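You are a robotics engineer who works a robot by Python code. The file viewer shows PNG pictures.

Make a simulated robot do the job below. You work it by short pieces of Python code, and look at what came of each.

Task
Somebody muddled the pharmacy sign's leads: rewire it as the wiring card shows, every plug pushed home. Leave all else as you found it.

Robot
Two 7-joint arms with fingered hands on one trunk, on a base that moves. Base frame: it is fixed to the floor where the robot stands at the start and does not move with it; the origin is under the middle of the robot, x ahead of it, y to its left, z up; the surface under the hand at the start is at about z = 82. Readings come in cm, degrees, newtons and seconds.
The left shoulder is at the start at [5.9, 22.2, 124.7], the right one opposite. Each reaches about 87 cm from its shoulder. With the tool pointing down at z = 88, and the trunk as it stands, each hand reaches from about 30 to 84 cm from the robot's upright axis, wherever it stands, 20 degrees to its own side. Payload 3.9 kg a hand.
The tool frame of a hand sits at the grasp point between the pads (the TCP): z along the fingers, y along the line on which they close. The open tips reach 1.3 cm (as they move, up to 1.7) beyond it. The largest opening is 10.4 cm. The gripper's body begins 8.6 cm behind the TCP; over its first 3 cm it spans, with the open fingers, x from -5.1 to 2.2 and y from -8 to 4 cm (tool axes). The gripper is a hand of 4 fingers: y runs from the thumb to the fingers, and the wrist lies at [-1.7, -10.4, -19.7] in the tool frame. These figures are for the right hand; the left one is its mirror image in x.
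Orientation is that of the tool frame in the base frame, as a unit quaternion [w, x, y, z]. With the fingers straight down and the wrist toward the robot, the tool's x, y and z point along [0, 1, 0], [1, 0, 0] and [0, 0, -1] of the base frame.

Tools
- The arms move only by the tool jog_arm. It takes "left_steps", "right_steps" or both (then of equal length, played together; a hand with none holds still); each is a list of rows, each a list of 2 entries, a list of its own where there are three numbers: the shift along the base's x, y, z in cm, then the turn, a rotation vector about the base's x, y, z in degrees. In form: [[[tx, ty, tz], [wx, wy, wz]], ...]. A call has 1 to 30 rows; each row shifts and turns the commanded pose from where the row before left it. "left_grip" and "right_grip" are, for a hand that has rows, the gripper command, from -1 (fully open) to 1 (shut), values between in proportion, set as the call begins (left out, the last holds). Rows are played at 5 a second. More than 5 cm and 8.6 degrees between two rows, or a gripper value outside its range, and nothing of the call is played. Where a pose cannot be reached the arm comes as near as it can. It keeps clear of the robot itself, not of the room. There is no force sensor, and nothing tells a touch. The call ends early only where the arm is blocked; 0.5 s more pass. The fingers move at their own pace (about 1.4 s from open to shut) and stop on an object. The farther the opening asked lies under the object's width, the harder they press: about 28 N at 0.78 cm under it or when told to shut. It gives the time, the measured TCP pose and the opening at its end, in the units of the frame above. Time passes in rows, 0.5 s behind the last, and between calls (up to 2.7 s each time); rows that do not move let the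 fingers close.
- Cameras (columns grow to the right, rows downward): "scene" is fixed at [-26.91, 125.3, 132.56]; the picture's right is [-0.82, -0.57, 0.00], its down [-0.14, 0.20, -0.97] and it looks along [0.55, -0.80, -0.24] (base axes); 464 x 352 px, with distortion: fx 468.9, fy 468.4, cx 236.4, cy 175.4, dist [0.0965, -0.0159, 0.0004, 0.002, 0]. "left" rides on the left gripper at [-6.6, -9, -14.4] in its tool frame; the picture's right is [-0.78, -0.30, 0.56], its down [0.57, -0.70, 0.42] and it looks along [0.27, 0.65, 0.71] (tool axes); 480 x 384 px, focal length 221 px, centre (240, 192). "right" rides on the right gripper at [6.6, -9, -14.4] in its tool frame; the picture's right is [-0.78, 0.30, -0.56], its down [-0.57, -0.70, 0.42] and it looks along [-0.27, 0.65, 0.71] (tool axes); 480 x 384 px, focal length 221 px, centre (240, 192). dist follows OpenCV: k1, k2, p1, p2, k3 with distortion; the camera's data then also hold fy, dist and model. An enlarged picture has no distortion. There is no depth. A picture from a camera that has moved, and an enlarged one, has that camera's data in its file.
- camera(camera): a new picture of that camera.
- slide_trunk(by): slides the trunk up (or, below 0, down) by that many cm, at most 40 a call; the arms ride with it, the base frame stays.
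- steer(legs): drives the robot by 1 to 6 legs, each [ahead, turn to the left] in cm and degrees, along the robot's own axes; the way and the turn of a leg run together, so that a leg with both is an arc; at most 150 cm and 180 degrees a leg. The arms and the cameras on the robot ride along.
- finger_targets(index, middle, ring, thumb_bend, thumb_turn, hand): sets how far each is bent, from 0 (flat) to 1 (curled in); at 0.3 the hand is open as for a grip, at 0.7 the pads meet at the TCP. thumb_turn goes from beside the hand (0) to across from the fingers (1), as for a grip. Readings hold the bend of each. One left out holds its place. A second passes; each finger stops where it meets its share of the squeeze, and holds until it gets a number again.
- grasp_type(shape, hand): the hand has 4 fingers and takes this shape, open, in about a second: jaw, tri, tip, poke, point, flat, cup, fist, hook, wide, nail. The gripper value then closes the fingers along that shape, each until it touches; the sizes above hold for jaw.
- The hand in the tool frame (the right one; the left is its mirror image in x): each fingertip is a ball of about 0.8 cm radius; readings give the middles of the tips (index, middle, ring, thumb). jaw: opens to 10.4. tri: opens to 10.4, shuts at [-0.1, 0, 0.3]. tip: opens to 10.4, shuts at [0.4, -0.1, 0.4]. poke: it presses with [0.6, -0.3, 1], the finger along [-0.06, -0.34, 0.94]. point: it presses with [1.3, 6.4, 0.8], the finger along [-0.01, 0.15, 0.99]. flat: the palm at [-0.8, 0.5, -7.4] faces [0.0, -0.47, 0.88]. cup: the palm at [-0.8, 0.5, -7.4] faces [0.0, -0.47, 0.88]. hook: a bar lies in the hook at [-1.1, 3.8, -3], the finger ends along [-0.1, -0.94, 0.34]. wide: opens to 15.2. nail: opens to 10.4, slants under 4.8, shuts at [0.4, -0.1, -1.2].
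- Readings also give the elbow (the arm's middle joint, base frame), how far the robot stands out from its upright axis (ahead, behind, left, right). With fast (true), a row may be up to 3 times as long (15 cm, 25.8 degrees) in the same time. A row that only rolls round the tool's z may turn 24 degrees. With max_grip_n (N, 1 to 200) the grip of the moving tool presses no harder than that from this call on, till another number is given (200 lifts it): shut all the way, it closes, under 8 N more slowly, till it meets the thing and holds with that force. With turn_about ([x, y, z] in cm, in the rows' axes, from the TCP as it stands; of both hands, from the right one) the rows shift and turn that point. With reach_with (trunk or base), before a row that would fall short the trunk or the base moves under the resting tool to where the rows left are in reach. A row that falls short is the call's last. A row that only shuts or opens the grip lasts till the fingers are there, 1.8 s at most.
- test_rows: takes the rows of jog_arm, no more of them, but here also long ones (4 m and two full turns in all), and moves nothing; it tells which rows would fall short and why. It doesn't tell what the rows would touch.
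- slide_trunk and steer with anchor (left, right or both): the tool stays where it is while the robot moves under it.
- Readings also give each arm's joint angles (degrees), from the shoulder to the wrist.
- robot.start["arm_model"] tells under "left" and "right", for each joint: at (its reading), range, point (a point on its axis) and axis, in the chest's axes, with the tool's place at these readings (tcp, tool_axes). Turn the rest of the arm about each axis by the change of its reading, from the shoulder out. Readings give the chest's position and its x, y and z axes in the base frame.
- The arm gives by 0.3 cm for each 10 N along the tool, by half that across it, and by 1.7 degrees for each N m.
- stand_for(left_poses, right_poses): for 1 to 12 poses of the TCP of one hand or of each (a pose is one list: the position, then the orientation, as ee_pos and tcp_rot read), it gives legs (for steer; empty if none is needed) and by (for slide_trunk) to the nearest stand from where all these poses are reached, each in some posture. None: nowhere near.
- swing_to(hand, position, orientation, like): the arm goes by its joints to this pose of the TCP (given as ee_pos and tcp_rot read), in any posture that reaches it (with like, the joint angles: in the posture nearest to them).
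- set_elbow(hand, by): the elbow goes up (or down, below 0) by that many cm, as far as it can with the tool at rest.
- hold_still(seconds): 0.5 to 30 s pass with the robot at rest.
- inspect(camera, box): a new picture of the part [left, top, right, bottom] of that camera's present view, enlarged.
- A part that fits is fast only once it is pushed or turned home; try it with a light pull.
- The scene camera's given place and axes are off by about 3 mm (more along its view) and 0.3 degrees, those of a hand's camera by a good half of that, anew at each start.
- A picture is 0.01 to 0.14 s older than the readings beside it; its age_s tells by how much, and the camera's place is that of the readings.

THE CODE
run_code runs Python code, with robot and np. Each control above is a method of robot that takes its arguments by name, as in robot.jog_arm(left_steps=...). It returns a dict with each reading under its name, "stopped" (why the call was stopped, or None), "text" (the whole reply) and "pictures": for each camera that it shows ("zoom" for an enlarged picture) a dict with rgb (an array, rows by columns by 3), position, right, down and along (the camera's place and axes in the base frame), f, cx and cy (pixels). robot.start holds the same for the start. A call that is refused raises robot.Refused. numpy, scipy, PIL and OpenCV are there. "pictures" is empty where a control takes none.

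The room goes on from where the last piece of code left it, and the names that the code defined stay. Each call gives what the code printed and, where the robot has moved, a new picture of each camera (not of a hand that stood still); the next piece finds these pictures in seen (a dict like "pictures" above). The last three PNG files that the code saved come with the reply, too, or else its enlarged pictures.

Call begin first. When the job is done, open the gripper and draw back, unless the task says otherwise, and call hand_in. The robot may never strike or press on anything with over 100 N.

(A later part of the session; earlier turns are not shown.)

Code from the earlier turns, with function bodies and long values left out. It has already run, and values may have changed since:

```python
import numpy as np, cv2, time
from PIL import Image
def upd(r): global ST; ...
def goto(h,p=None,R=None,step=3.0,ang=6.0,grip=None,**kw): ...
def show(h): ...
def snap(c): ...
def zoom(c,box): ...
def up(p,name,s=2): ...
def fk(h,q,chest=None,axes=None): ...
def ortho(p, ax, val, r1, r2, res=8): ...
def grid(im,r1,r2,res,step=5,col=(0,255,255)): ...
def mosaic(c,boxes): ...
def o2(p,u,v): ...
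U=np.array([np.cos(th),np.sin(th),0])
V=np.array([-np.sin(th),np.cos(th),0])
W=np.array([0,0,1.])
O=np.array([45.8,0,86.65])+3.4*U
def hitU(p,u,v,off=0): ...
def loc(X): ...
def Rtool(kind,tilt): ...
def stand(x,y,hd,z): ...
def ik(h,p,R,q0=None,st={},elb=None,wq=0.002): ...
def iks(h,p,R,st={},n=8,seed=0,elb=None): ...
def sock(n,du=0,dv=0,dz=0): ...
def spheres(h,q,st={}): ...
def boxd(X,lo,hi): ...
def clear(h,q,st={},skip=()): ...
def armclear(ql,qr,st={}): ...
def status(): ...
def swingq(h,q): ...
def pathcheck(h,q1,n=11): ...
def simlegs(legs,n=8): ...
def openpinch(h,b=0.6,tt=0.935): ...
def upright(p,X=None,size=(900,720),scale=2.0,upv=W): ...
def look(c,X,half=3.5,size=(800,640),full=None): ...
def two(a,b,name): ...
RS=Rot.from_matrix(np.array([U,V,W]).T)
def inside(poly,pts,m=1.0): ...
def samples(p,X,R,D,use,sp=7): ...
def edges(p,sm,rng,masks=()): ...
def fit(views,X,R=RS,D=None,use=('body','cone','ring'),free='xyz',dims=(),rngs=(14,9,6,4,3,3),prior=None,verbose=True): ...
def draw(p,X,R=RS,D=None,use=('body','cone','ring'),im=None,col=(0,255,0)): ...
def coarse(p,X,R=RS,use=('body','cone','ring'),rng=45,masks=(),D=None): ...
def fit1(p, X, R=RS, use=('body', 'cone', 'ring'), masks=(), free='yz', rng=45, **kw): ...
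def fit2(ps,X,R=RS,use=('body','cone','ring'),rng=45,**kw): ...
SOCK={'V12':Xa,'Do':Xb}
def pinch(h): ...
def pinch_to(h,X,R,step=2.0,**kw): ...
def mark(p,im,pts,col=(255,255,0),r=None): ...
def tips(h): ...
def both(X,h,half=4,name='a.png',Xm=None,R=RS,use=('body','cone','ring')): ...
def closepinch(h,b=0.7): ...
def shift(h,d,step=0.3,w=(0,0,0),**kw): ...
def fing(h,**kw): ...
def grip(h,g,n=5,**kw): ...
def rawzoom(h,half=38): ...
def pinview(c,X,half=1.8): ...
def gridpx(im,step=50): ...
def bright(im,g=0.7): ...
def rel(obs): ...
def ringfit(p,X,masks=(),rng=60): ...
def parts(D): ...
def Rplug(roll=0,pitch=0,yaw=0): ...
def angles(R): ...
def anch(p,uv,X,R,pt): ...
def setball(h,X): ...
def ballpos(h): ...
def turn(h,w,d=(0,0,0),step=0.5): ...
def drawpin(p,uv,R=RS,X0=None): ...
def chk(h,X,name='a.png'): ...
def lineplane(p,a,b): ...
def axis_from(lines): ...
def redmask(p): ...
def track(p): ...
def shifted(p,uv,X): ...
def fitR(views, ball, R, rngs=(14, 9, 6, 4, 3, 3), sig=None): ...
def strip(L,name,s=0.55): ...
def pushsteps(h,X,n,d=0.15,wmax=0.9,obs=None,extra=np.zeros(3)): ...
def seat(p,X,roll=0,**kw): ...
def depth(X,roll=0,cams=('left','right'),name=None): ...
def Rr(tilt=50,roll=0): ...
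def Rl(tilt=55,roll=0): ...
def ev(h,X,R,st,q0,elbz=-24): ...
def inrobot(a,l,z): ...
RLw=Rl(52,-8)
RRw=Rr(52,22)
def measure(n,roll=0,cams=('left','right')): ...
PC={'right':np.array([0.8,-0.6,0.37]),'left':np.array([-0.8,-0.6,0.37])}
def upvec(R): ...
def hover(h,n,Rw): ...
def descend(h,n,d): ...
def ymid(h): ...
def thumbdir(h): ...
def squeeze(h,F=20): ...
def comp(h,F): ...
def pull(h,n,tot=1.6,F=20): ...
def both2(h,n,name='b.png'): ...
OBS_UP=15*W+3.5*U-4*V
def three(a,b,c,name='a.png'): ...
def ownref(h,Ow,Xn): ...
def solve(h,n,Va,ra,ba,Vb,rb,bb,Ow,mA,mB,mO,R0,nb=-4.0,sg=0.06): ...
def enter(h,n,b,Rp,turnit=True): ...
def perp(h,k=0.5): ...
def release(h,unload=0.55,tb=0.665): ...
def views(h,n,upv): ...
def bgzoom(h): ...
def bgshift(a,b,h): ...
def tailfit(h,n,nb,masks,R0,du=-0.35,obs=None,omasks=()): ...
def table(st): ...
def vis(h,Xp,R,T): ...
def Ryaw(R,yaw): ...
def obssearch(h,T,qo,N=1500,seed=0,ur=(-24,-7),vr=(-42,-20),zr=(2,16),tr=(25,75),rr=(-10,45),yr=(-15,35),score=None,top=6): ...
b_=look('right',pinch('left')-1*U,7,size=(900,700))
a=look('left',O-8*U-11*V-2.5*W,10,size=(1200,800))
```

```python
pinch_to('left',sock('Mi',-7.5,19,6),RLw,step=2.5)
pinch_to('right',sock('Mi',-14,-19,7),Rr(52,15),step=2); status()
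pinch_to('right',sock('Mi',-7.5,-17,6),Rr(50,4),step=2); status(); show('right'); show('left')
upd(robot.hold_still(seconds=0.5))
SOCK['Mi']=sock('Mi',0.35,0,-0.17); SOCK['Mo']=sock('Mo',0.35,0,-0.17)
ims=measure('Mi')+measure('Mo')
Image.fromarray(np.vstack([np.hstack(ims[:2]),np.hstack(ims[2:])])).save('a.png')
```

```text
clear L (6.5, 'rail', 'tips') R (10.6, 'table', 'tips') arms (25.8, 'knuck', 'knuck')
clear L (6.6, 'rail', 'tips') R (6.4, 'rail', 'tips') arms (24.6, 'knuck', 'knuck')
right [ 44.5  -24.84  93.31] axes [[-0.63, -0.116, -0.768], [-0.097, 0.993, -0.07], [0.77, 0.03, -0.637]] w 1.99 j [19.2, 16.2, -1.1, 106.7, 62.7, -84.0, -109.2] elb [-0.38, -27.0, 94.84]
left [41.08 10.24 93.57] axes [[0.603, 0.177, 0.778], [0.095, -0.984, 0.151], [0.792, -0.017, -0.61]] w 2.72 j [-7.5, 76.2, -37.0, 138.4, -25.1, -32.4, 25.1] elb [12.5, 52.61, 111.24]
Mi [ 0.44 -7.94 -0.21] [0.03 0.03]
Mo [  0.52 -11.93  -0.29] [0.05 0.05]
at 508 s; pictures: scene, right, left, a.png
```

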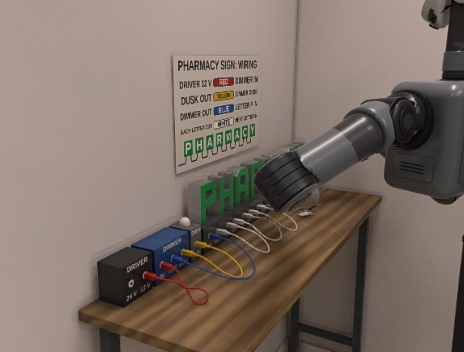

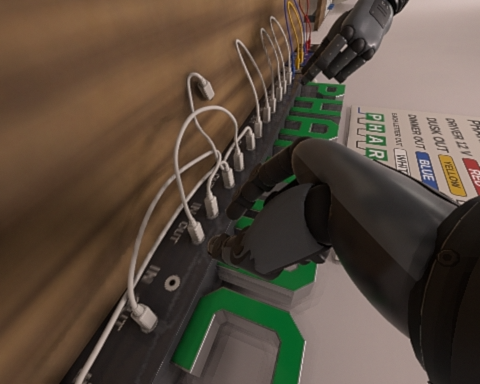

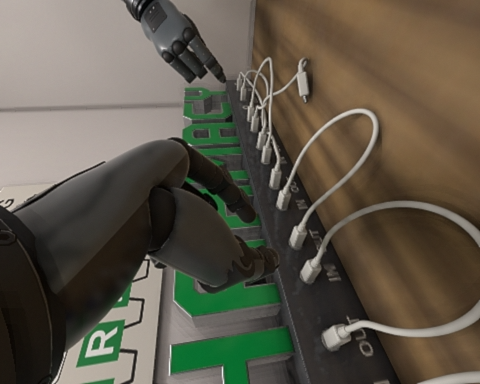

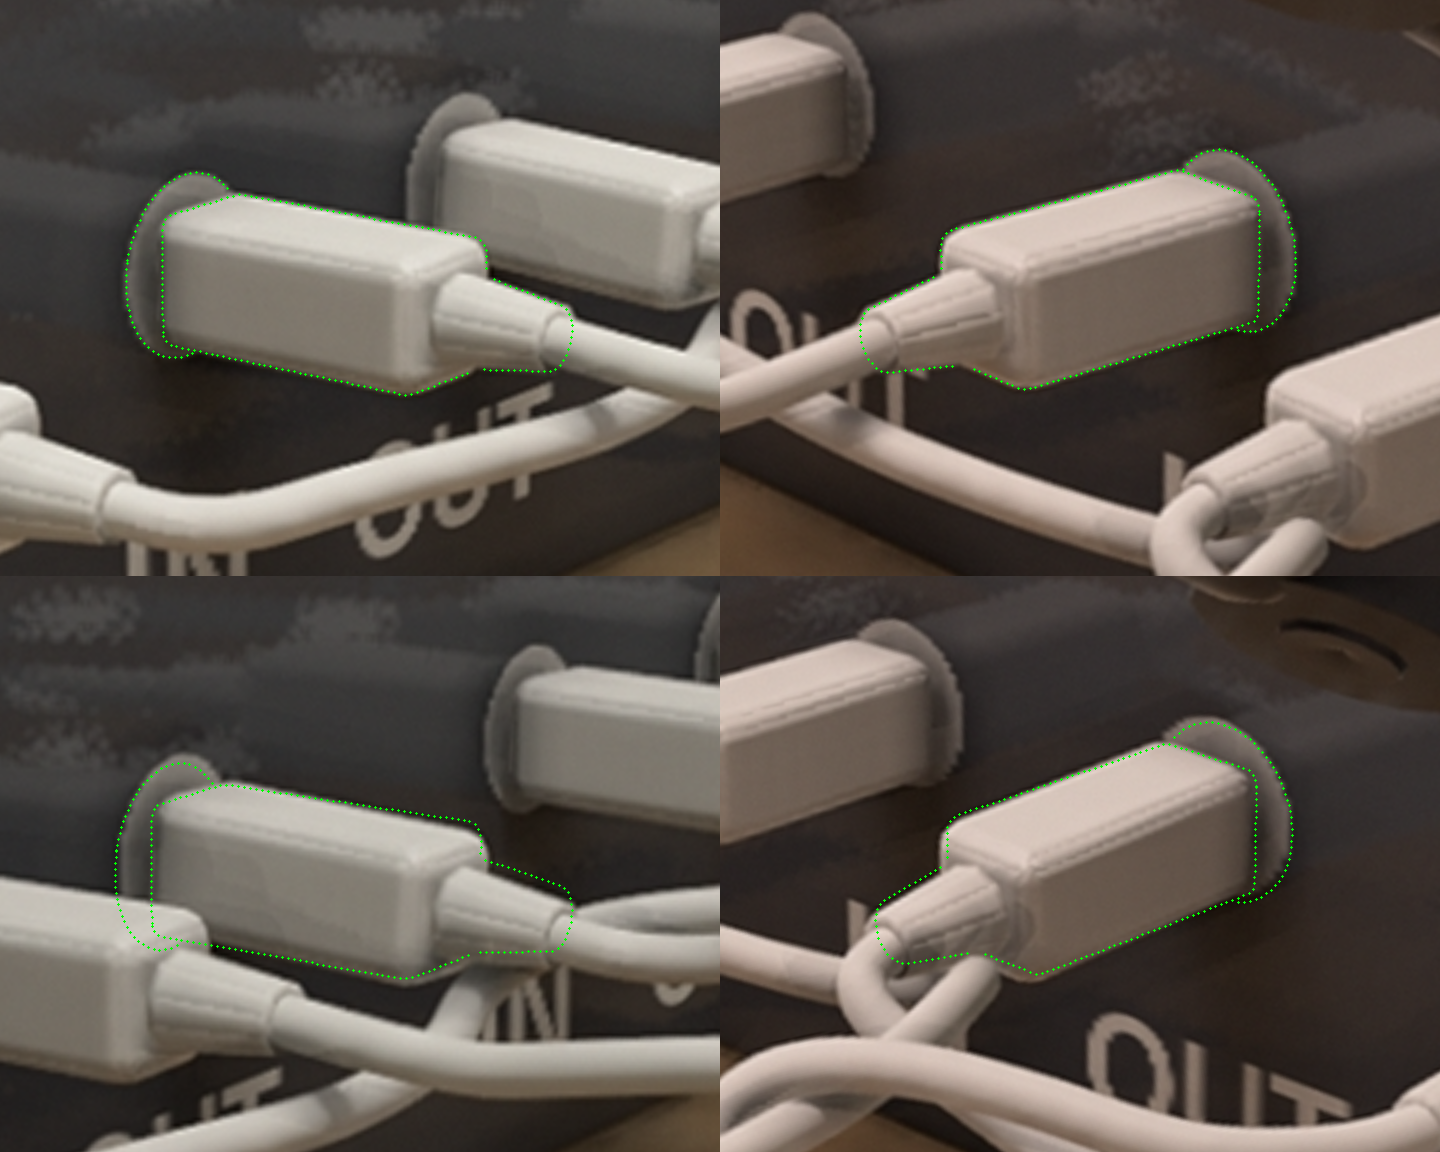

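```python
d=hover('right','Mi',RRw); show('right')
```

```text
{'index': 0.655, 'thumb_bend': 0.585, 'thumb_turn': 0.93} [0.65, 0.95, 0.97, 0.6, 0.94] [0.78, 1.5, 0.4] [0.95, -2.52, 0.31] 2.45 pinch [ -7.28 -25.27   5.82]
clear L (6.5, 'rail', 'tips') R (0.2, 'rail', 'tips') arms (6.2, 'curl', 'knuck')
fit loc [ 0.45 -8.   -0.29] rot [0. 0. 0.] n 134 med 0.58 {}
to go [ 0.26 -1.19 -2.44]
right [48.7  -5.68 89.37] axes [[-0.588, -0.351, -0.729], [-0.084, 0.922, -0.377], [0.805, -0.16, -0.572]] w 2.46 j [26.1, 12.8, -39.4, 103.6, 29.2, -65.4, -87.4] elb [3.55, -24.03, 95.04]
at 513 s; pictures: scene, right, a.png
```

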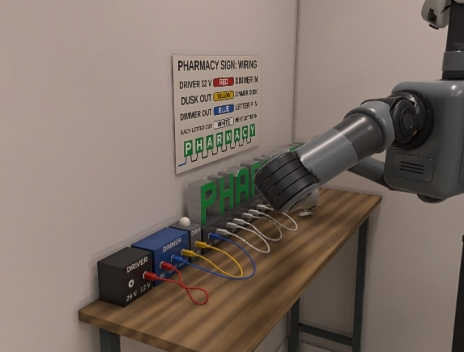

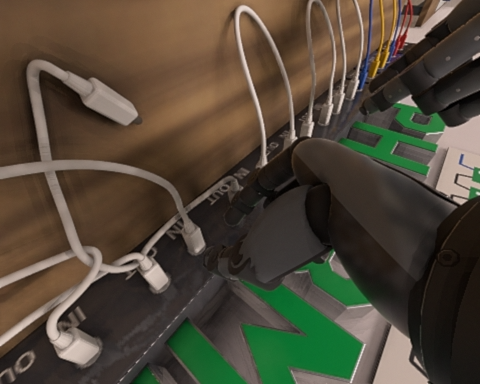

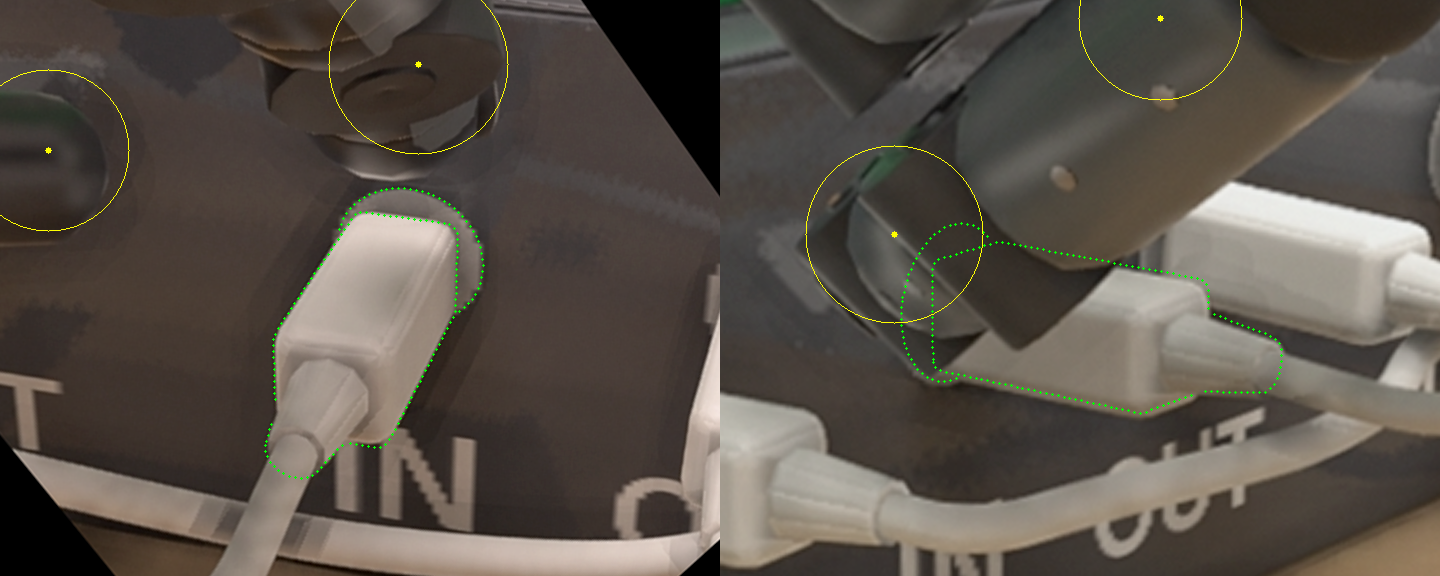

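```python
descend('right','Mi',d-0.1*V+0.14*W-0.1*U)
```

```text
right pinch [-1.46 -7.39  1.63] tips [0.78, 1.5, 0.4] [0.95, -2.52, 0.31] 2.46
right pinch [-1.16 -7.94  0.04] tips [0.83, 1.55, 0.41] [0.95, -2.52, 0.31] 2.47
at 515 s; pictures: scene, right, a.png
```

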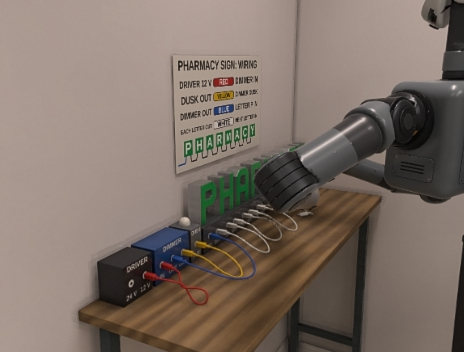

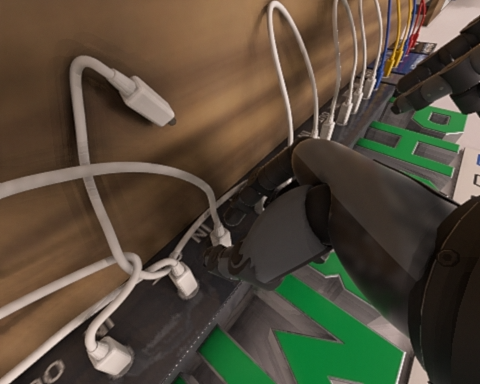

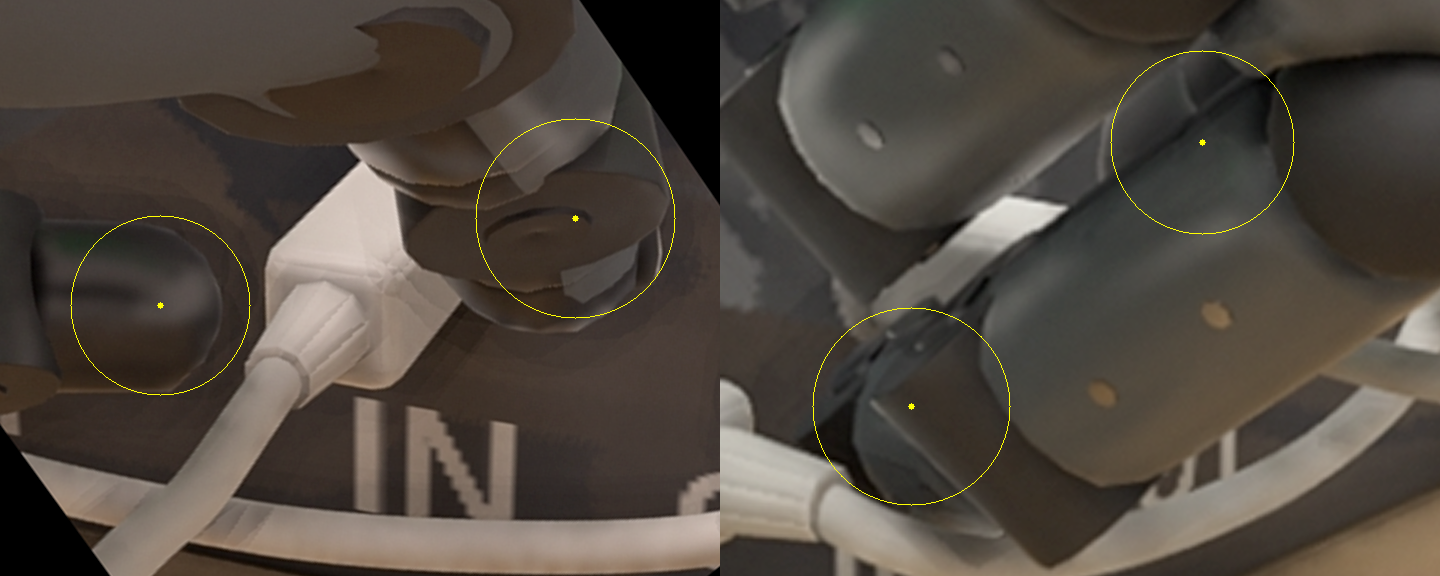

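```python
X=SOCK['Mi']
shift('right',0.2*thumbdir('right'),0.1)
P0=both2('right','Mi','a.png')
y0=squeeze('right',26); print(y0,ymid('right'))
shift('right',0.55*thumbdir('right'),0.15)
P1=both2('right','Mi','b.png')
```

```text
right pinch [-1.37 -8.09  0.11] tips [0.83, 1.55, 0.41] [0.95, -2.52, 0.31] 2.47
{'index': 0.72, 'thumb_bend': 0.645} [0.71, 0.95, 0.97, 0.63, 0.95] [0.67, 0.5, 0.2] [0.79, -1.91, 0.33] 0.91 pinch [-1.26 -8.25 -0.05]
{'index': 0.85} [0.72, 0.95, 0.97, 0.68, 0.95] [0.65, 0.42, 0.0] [0.94, -1.87, 0.45] 0.92 pinch [-1.28 -8.24 -0.02]
{'thumb_bend': 0.9} [0.7, 0.95, 0.97, 0.68, 0.97] [0.75, 0.98, 0.22] [0.66, -1.21, 0.26] 0.73 pinch [-1.42 -8.4   0.12]
-0.705 -0.11499999999999999
right pinch [-1.36 -8.66  0.13] tips [0.8, 1.05, 0.33] [0.63, -1.15, 0.27] 0.74
at 521 s; pictures: scene, right, a.png, b.png
```

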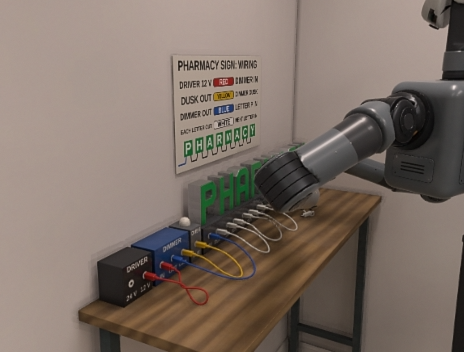

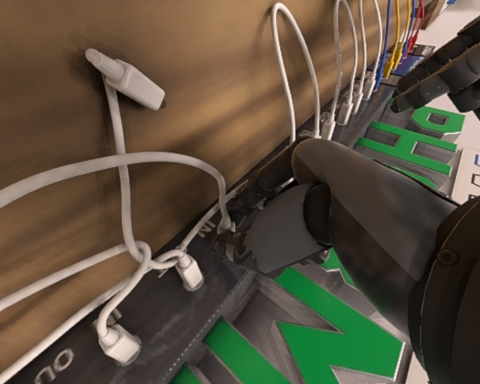

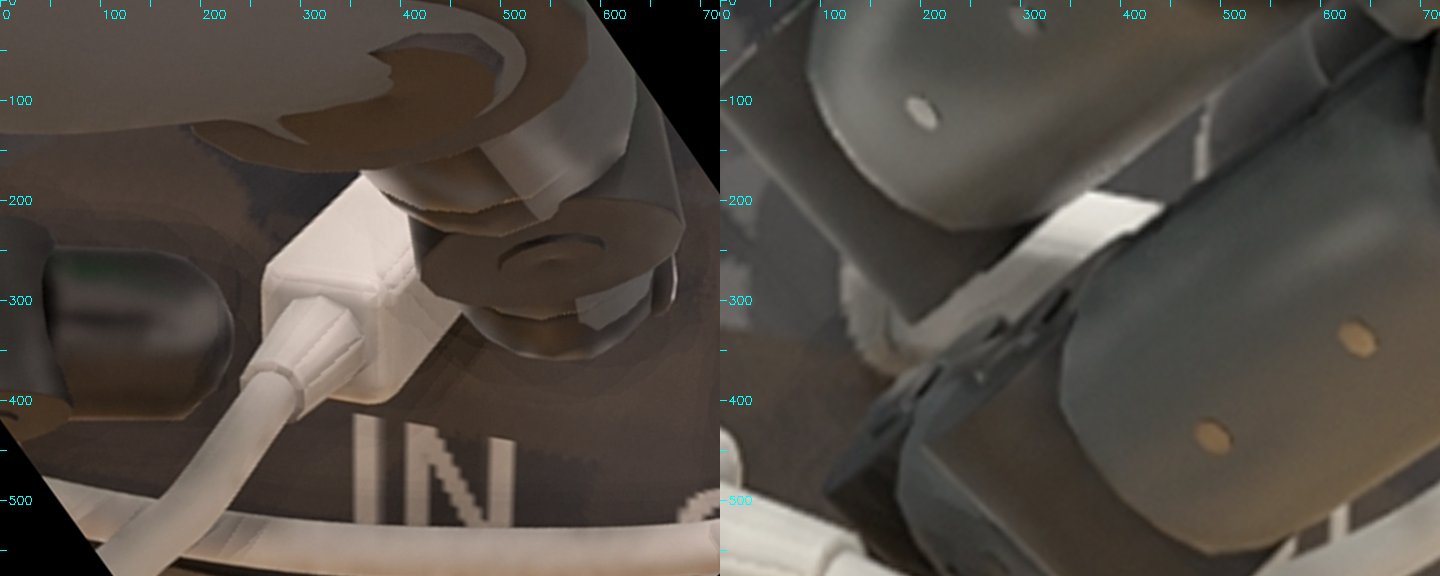

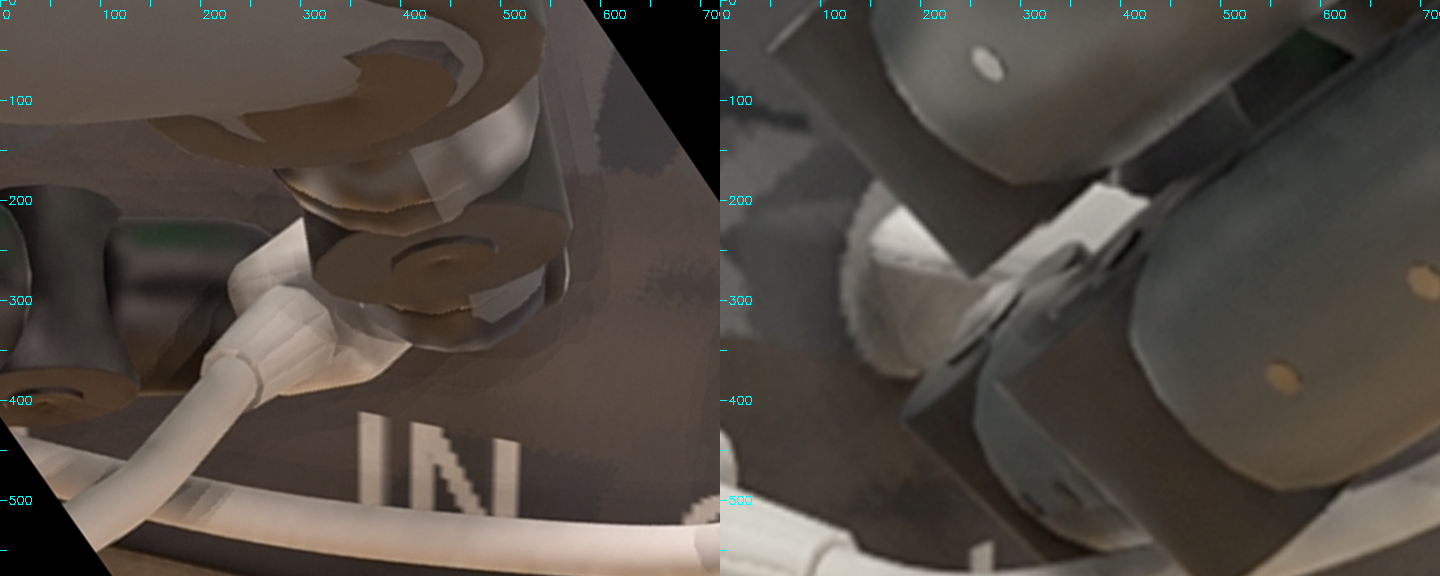

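```python
shift('right',-0.17*V,0.08)
shift('right',-0.45*(U+perp('right',0.5)),0.12)
shift('right',-0.35*U,0.12)
P2=both2('right','Mi','b.png')
```

```text
right pinch [-1.4  -8.87  0.23] tips [0.8, 1.05, 0.33] [0.61, -1.1, 0.26] 0.74
right pinch [-1.46 -8.83  0.37] tips [0.8, 1.05, 0.33] [0.48, -1.03, 0.29] 0.75
right pinch [-1.61 -8.87  0.33] tips [0.8, 1.05, 0.33] [0.36, -1.03, 0.33] 0.76
at 523 s; pictures: scene, right, b.png
```

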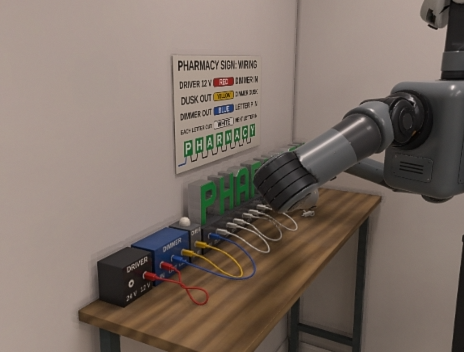

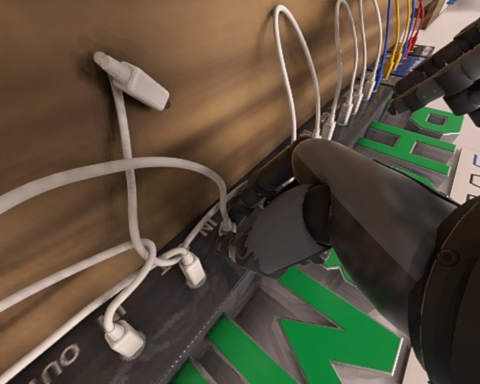

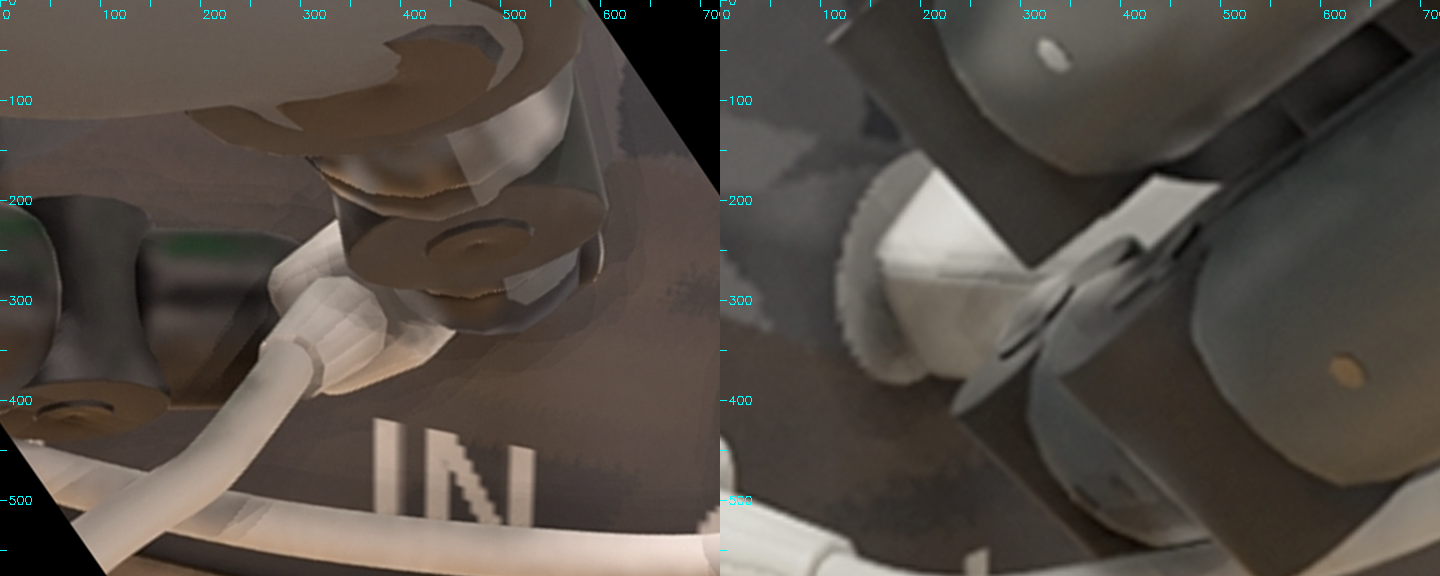

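```python
shift('right',-0.2*W+0.08*V-0.1*U,0.08)
r=shift('right',-0.2*U,0.1)
P2=both2('right','Mi','b.png')
```

```text
right pinch [-1.76 -8.86  0.16] tips [0.8, 1.05, 0.33] [0.36, -1.03, 0.33] 0.76
right pinch [-1.87 -8.91  0.1 ] tips [0.8, 1.05, 0.33] [0.36, -1.03, 0.33] 0.75
at 525 s; pictures: scene, right, b.png
```

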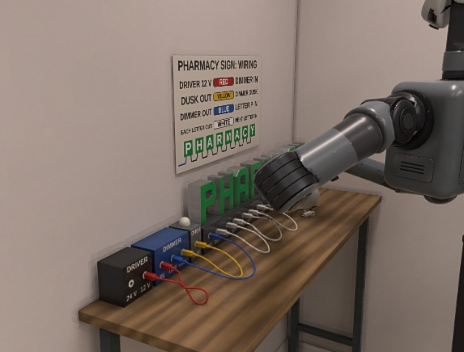

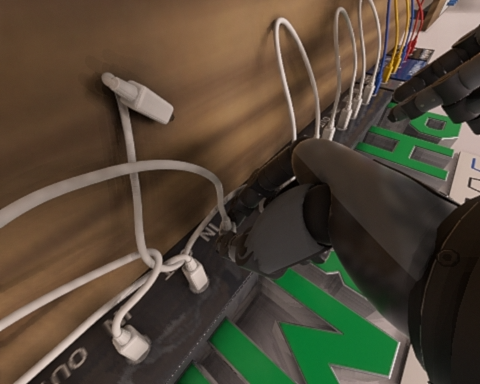

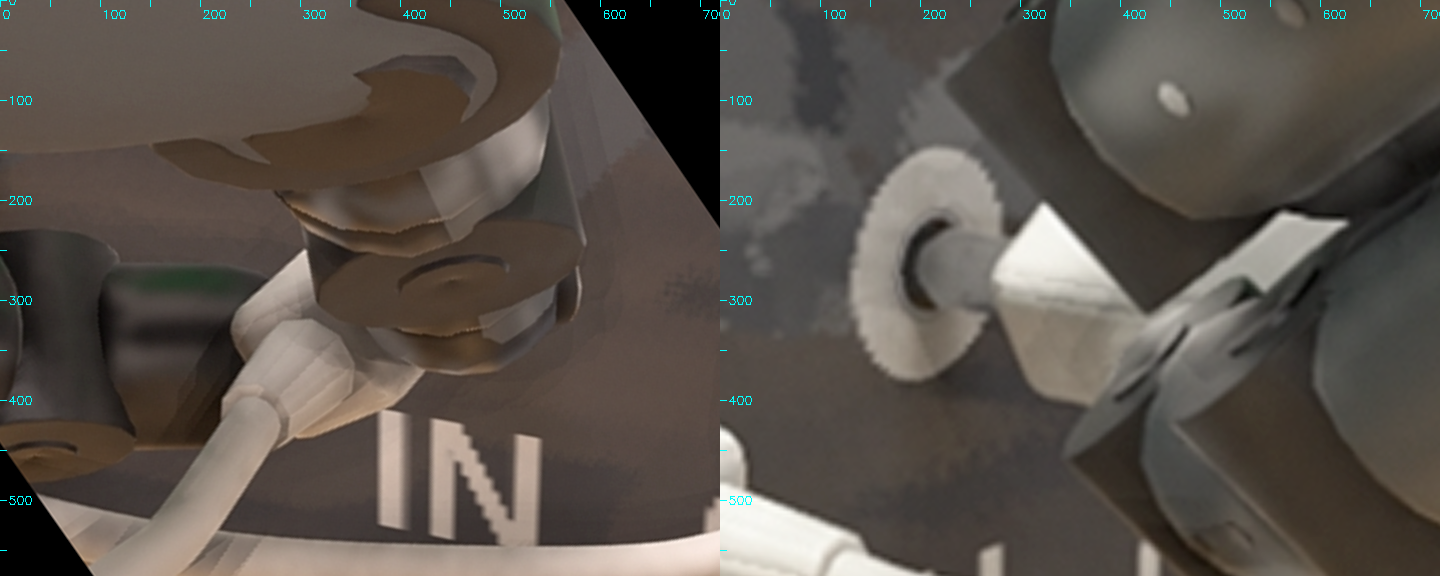

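```python
upd(robot.hold_still(seconds=0.5)); print(loc(pinch('right')))
setball('right',X+0.05*U-0.05*W)
shift('right',-1.2*U,0.25)
shift('right',-2*U+3.5*W,0.6); status()
for ro in (8,14,22):
    R_=Rr(52,ro); q,e,pts=ik('right',SOCK['Ci']-1.4*U-R_.apply(PC['right']),R_); Sx,nm=spheres('right',q); sd=((Sx[:,:3]-O)@V+49.3-Sx[:,3]); print(ro,q.round(0),round(e,2),sd.min().round(1),nm[sd.argmin()])
```

```text
[-2.34 -8.96  0.12]
ball in tool [-0.96  0.48  2.59]
right pinch [-3.46 -8.88  0.07] tips [0.8, 1.05, 0.33] [0.36, -1.03, 0.33] 0.75
right pinch [-5.58 -8.9   3.5 ] tips [0.8, 1.05, 0.33] [0.36, -1.03, 0.33] 0.75
clear L (6.4, 'rail', 'tips') R (4.4, 'rail', 'tips') arms (7.2, 'knuck', 'knuck')
8 [  28.   23.  -12.   86.   68.  -68. -119.] 0.0 7.9 fore
14 [  27.   25.  -16.   89.   63.  -66. -117.] 0.0 9.6 fore
22 [  27.   27.  -21.   92.   57.  -64. -114.] 0.0 11.9 fore
at 529 s; pictures: scene, right
```

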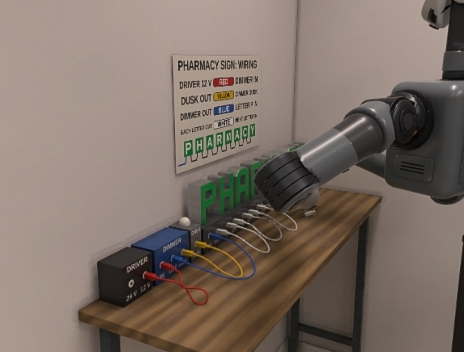

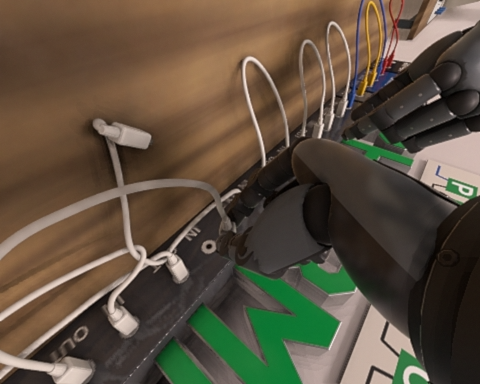

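```python
pinch_to('right',O-13*U-14*V+5*W,RRw,step=1.5)
pinch_to('right',O-19*U-24*V+5*W,RRw,step=1.5); status()
pinch_to('right',O-16*U-32*V+5*W,RRw,step=1.5); status(); show('right')
pinch_to('left',sock('Ci',-7.5,19,6),RLw,step=2.5); status()
```

```text
clear L (6.5, 'rail', 'tips') R (8.6, 'table', 'tips') arms (23.7, 'knuck', 'knuck')
clear L (6.5, 'rail', 'tips') R (7.4, 'side', 'fore') arms (30.7, 'knuck', 'knuck')
right [ 36.55 -32.24  92.18] axes [[-0.584, -0.358, -0.728], [-0.095, 0.922, -0.376], [0.806, -0.15, -0.573]] w 0.75 j [4.7, 40.9, -4.4, 121.6, 67.3, -72.5, -112.9] elb [-10.88, -35.41, 98.48]
clear L (6.5, 'rail', 'tips') R (7.5, 'side', 'fore') arms (11.9, 'knuck', 'knuck')
at 537 s; pictures: scene, right, left
```

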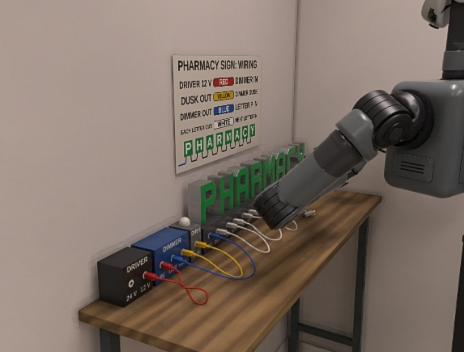

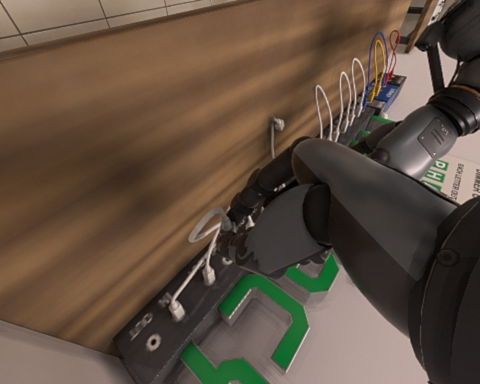

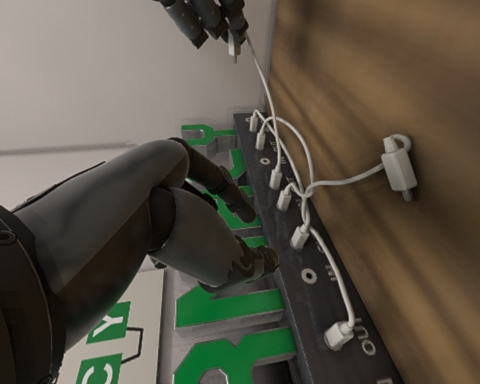

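```python
X=SOCK['Ci']
pinch_to('right',O-8*U-29.5*V+3.5*W,RRw,step=1.5)
turn('right',14*U); status()
shift('right',X-2.6*U+1.5*W-ballpos('right'),0.8); status()
shift('right',X-1.3*U-ballpos('right'),0.4); status(); show('right')
upd(robot.hold_still(seconds=1.0))
Va,Vb,Ow=views('right','Ci',OBS_UP)
```

```text
right ball [ -5.18 -28.32   3.08] [0.8, 1.05, 0.33] [0.36, -1.03, 0.33] 0.75
clear L (6.5, 'rail', 'tips') R (6.3, 'side', 'fore') arms (8.9, 'knuck', 'knuck')
right pinch [ -5.16 -28.83   1.55] tips [0.8, 1.05, 0.33] [0.36, -1.03, 0.33] 0.75
clear L (6.5, 'rail', 'tips') R (4.0, 'rail', 'tips') arms (8.8, 'knuck', 'knuck')
right pinch [ -3.43 -28.43  -0.14] tips [0.8, 1.05, 0.33] [0.36, -1.03, 0.33] 0.75
clear L (6.5, 'rail', 'tips') R (2.3, 'rail', 'curl') arms (9.5, 'knuck', 'knuck')
right [ 48.63 -27.57  87.27] axes [[-0.604, -0.168, -0.779], [-0.089, 0.986, -0.144], [0.792, -0.017, -0.61]] w 0.75 j [23.7, 28.4, -13.3, 92.2, 71.5, -66.2, -117.1] elb [0.28, -32.33, 97.74]
left pinch [ -4.21 -12.78  20.94] tips [-0.85, 1.89, 0.46] [-0.89, -2.3, 0.42] 2.72
clear L (8.2, 'letters', 'tips') R (2.3, 'rail', 'curl') arms (15.2, 'tips', 'knuck')
left pinch [-7.45 -8.52  5.93] tips [-0.85, 1.89, 0.46] [-0.89, -2.3, 0.42] 2.72
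at 551 s; pictures: scene, right, a.png
```

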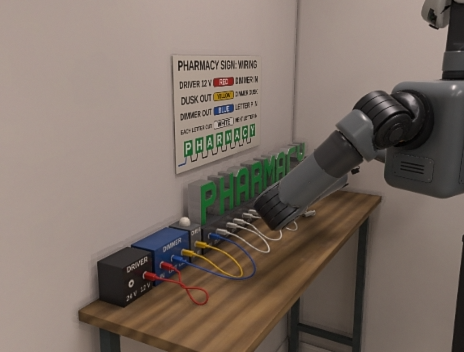

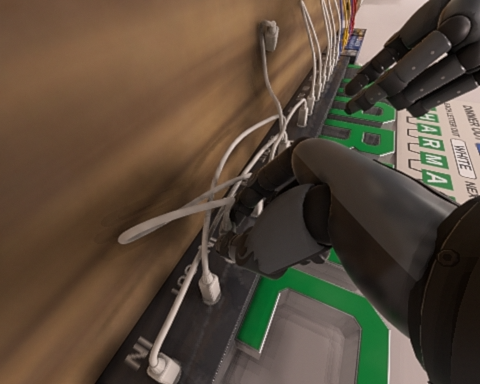

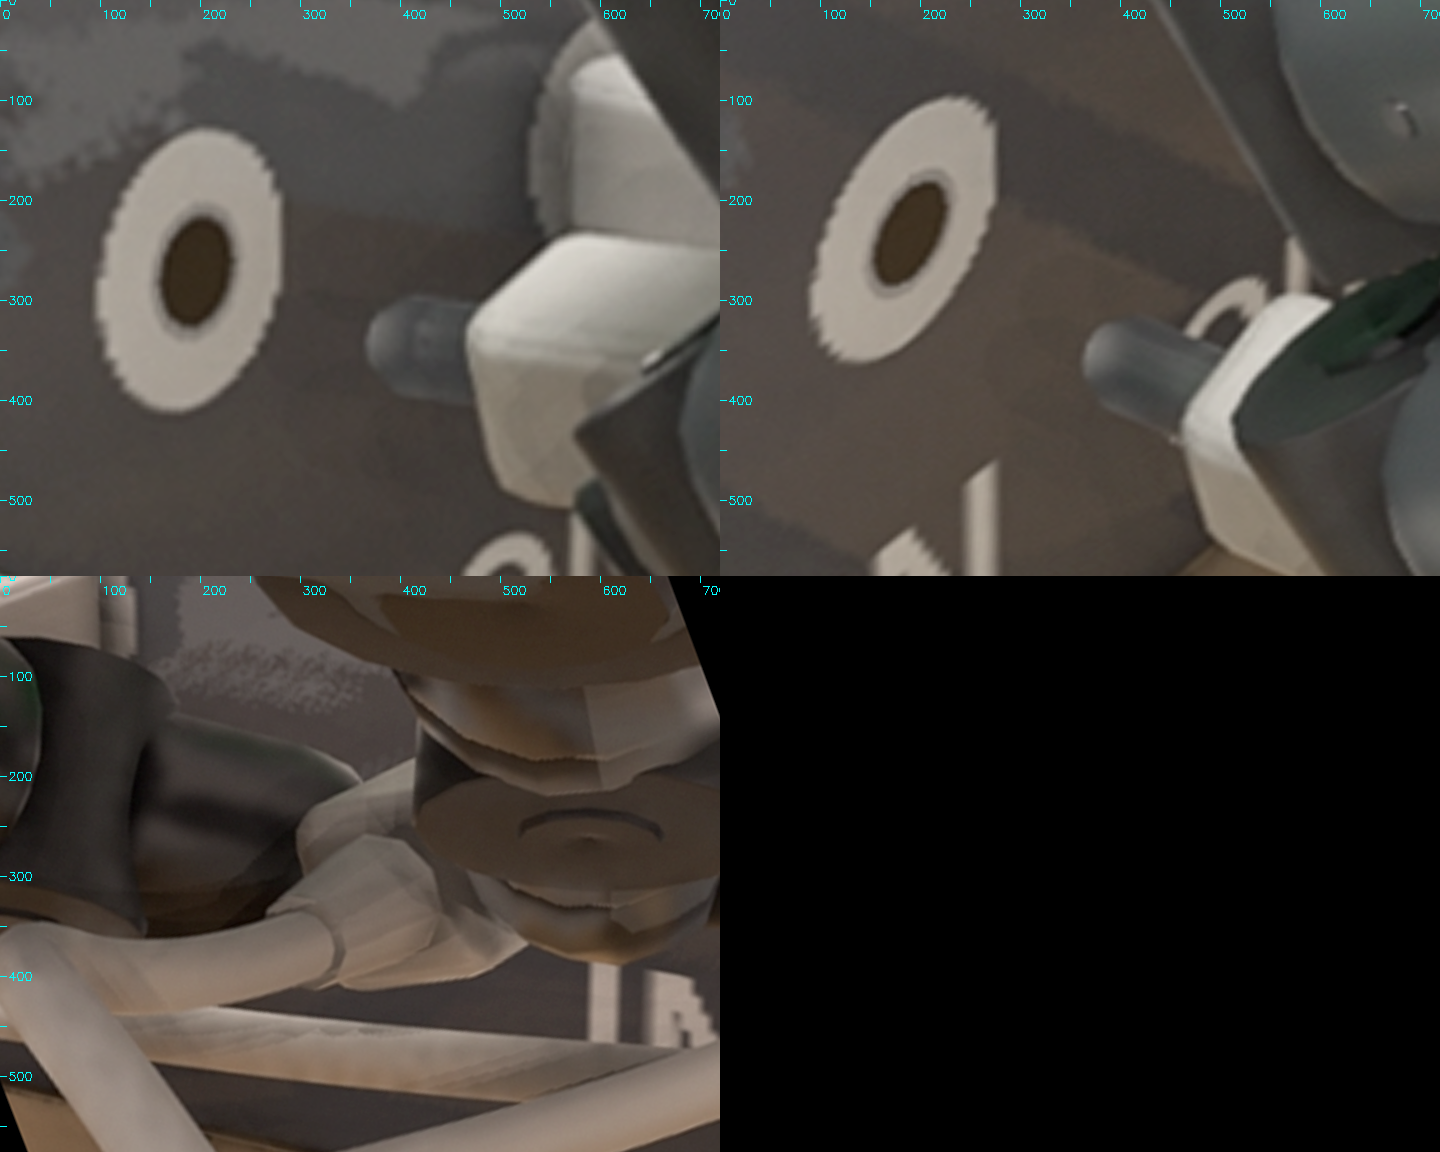

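```python
mA=[[(640,355),(720,305),(720,576),(575,576),(570,430)],[(520,0),(720,0),(720,228),(600,222),(520,240)]]
mB=[[(505,415),(590,300),(720,240),(720,576),(600,576)],[(455,335),(500,260),(600,220),(585,290),(500,345)]]
mO=[[(410,0),(720,0),(720,400),(530,372),(410,240)],[(0,330),(275,325),(320,420),(0,576)]]
b,Rp=solve('right','Ci',Va,(189.5,269.5),(417,347),Vb,(183.5,229.5),(409,364),Ow,mA,mB,mO,Rplug(-15,0,0),nb=-4.0,sg=0.1)
print(RS.inv().apply(b-SOCK['Ci']-0.2*U))
```

```text
res [0.006, 0.006]
ball-ring [-1.6  -0.04 -0.18]
fit loc [  0.46 -31.61  -0.18] rot [0. 0. 0.] n 84 med 0.53 {}
own camera correction [-0.   -0.02 -0.01]
ball moved [ 0.01 -0.02 -0.01] {'yaw': np.float64(0.4), 'pitch_down': np.float64(3.7)} roll -15.7 shifts [[-0.01, -0.0], [0.0, 0.0], [0.06, 0.08]] med 0.53
[-1.59 -0.06 -0.19]
at 551 s; pictures: a.png
```

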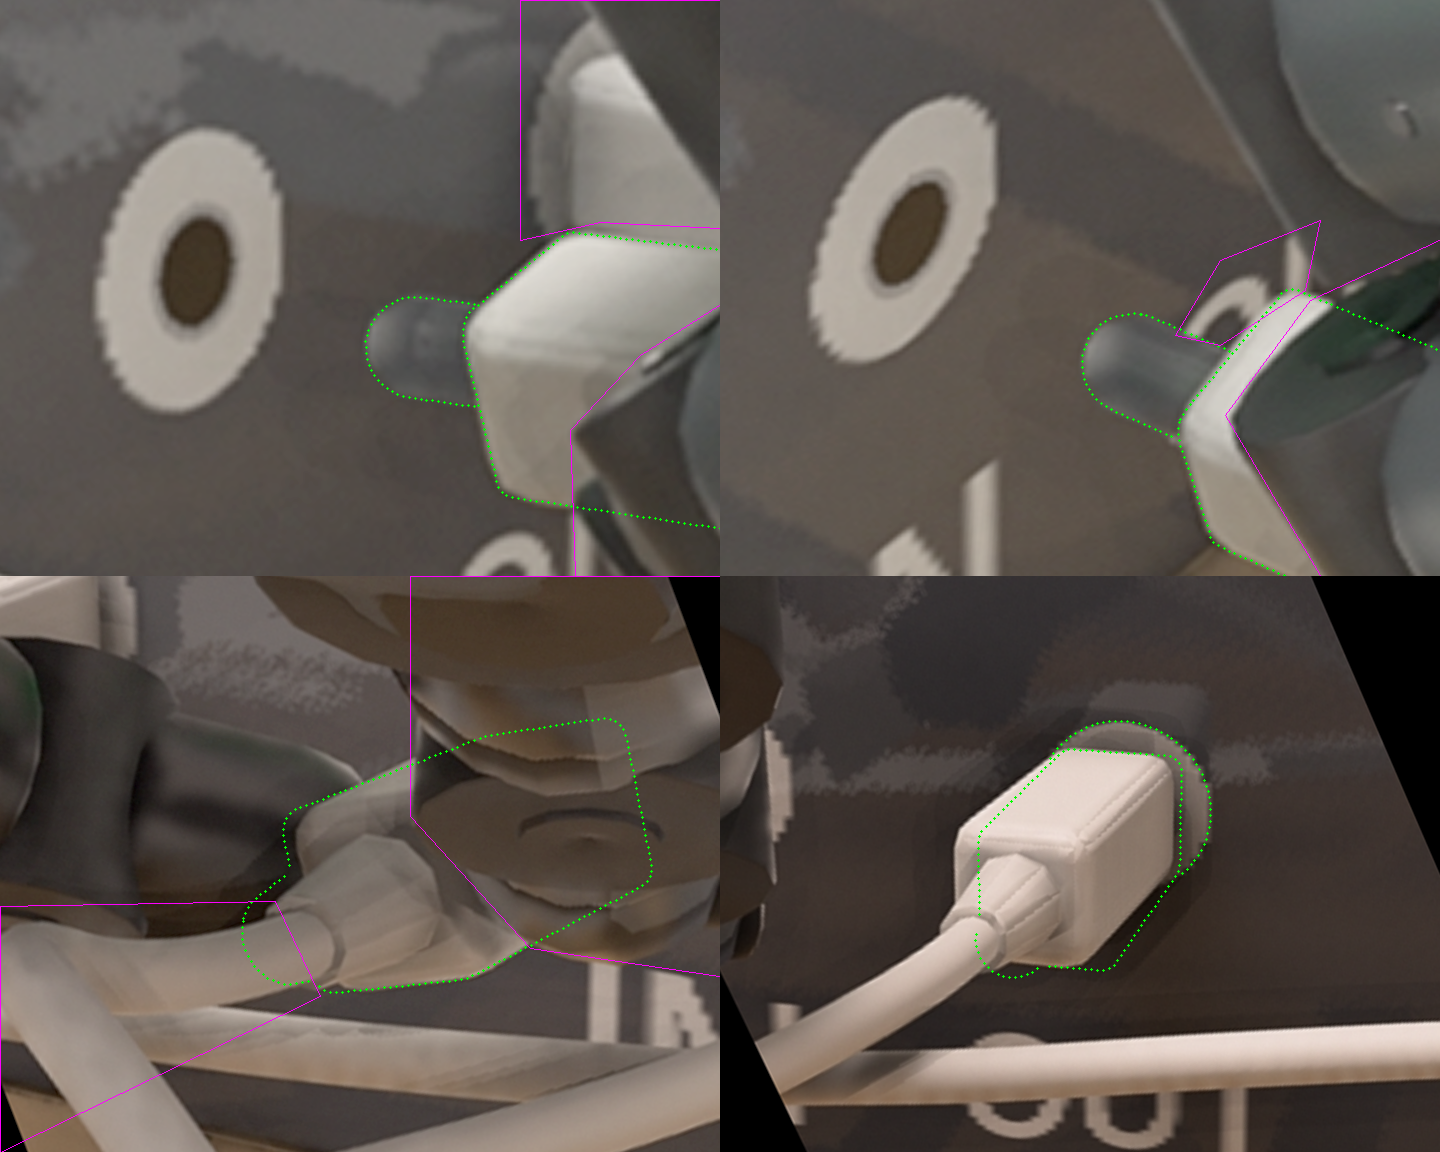

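```python
enter('right','Ci',b,Rplug(-15,3.5,1.2))
upd(robot.hold_still(seconds=1.0))
Va,Vb,Ow=views('right','Ci',OBS_UP)
```

```text
ball in tool [-0.62  0.2   2.48]
right ball [ -0.18 -27.85  -0.35] [0.8, 1.05, 0.33] [0.36, -1.03, 0.33] 0.75
left pinch [ -4.01 -12.61  21.12] tips [-0.85, 1.89, 0.46] [-0.89, -2.3, 0.42] 2.72
clear L (8.1, 'letters', 'tips') R (1.5, 'rail', 'tips') arms (15.4, 'tips', 'knuck')
left pinch [-7.71 -8.66  5.99] tips [-0.85, 1.89, 0.46] [-0.89, -2.3, 0.42] 2.72
at 557 s; pictures: scene, right, a.png
```

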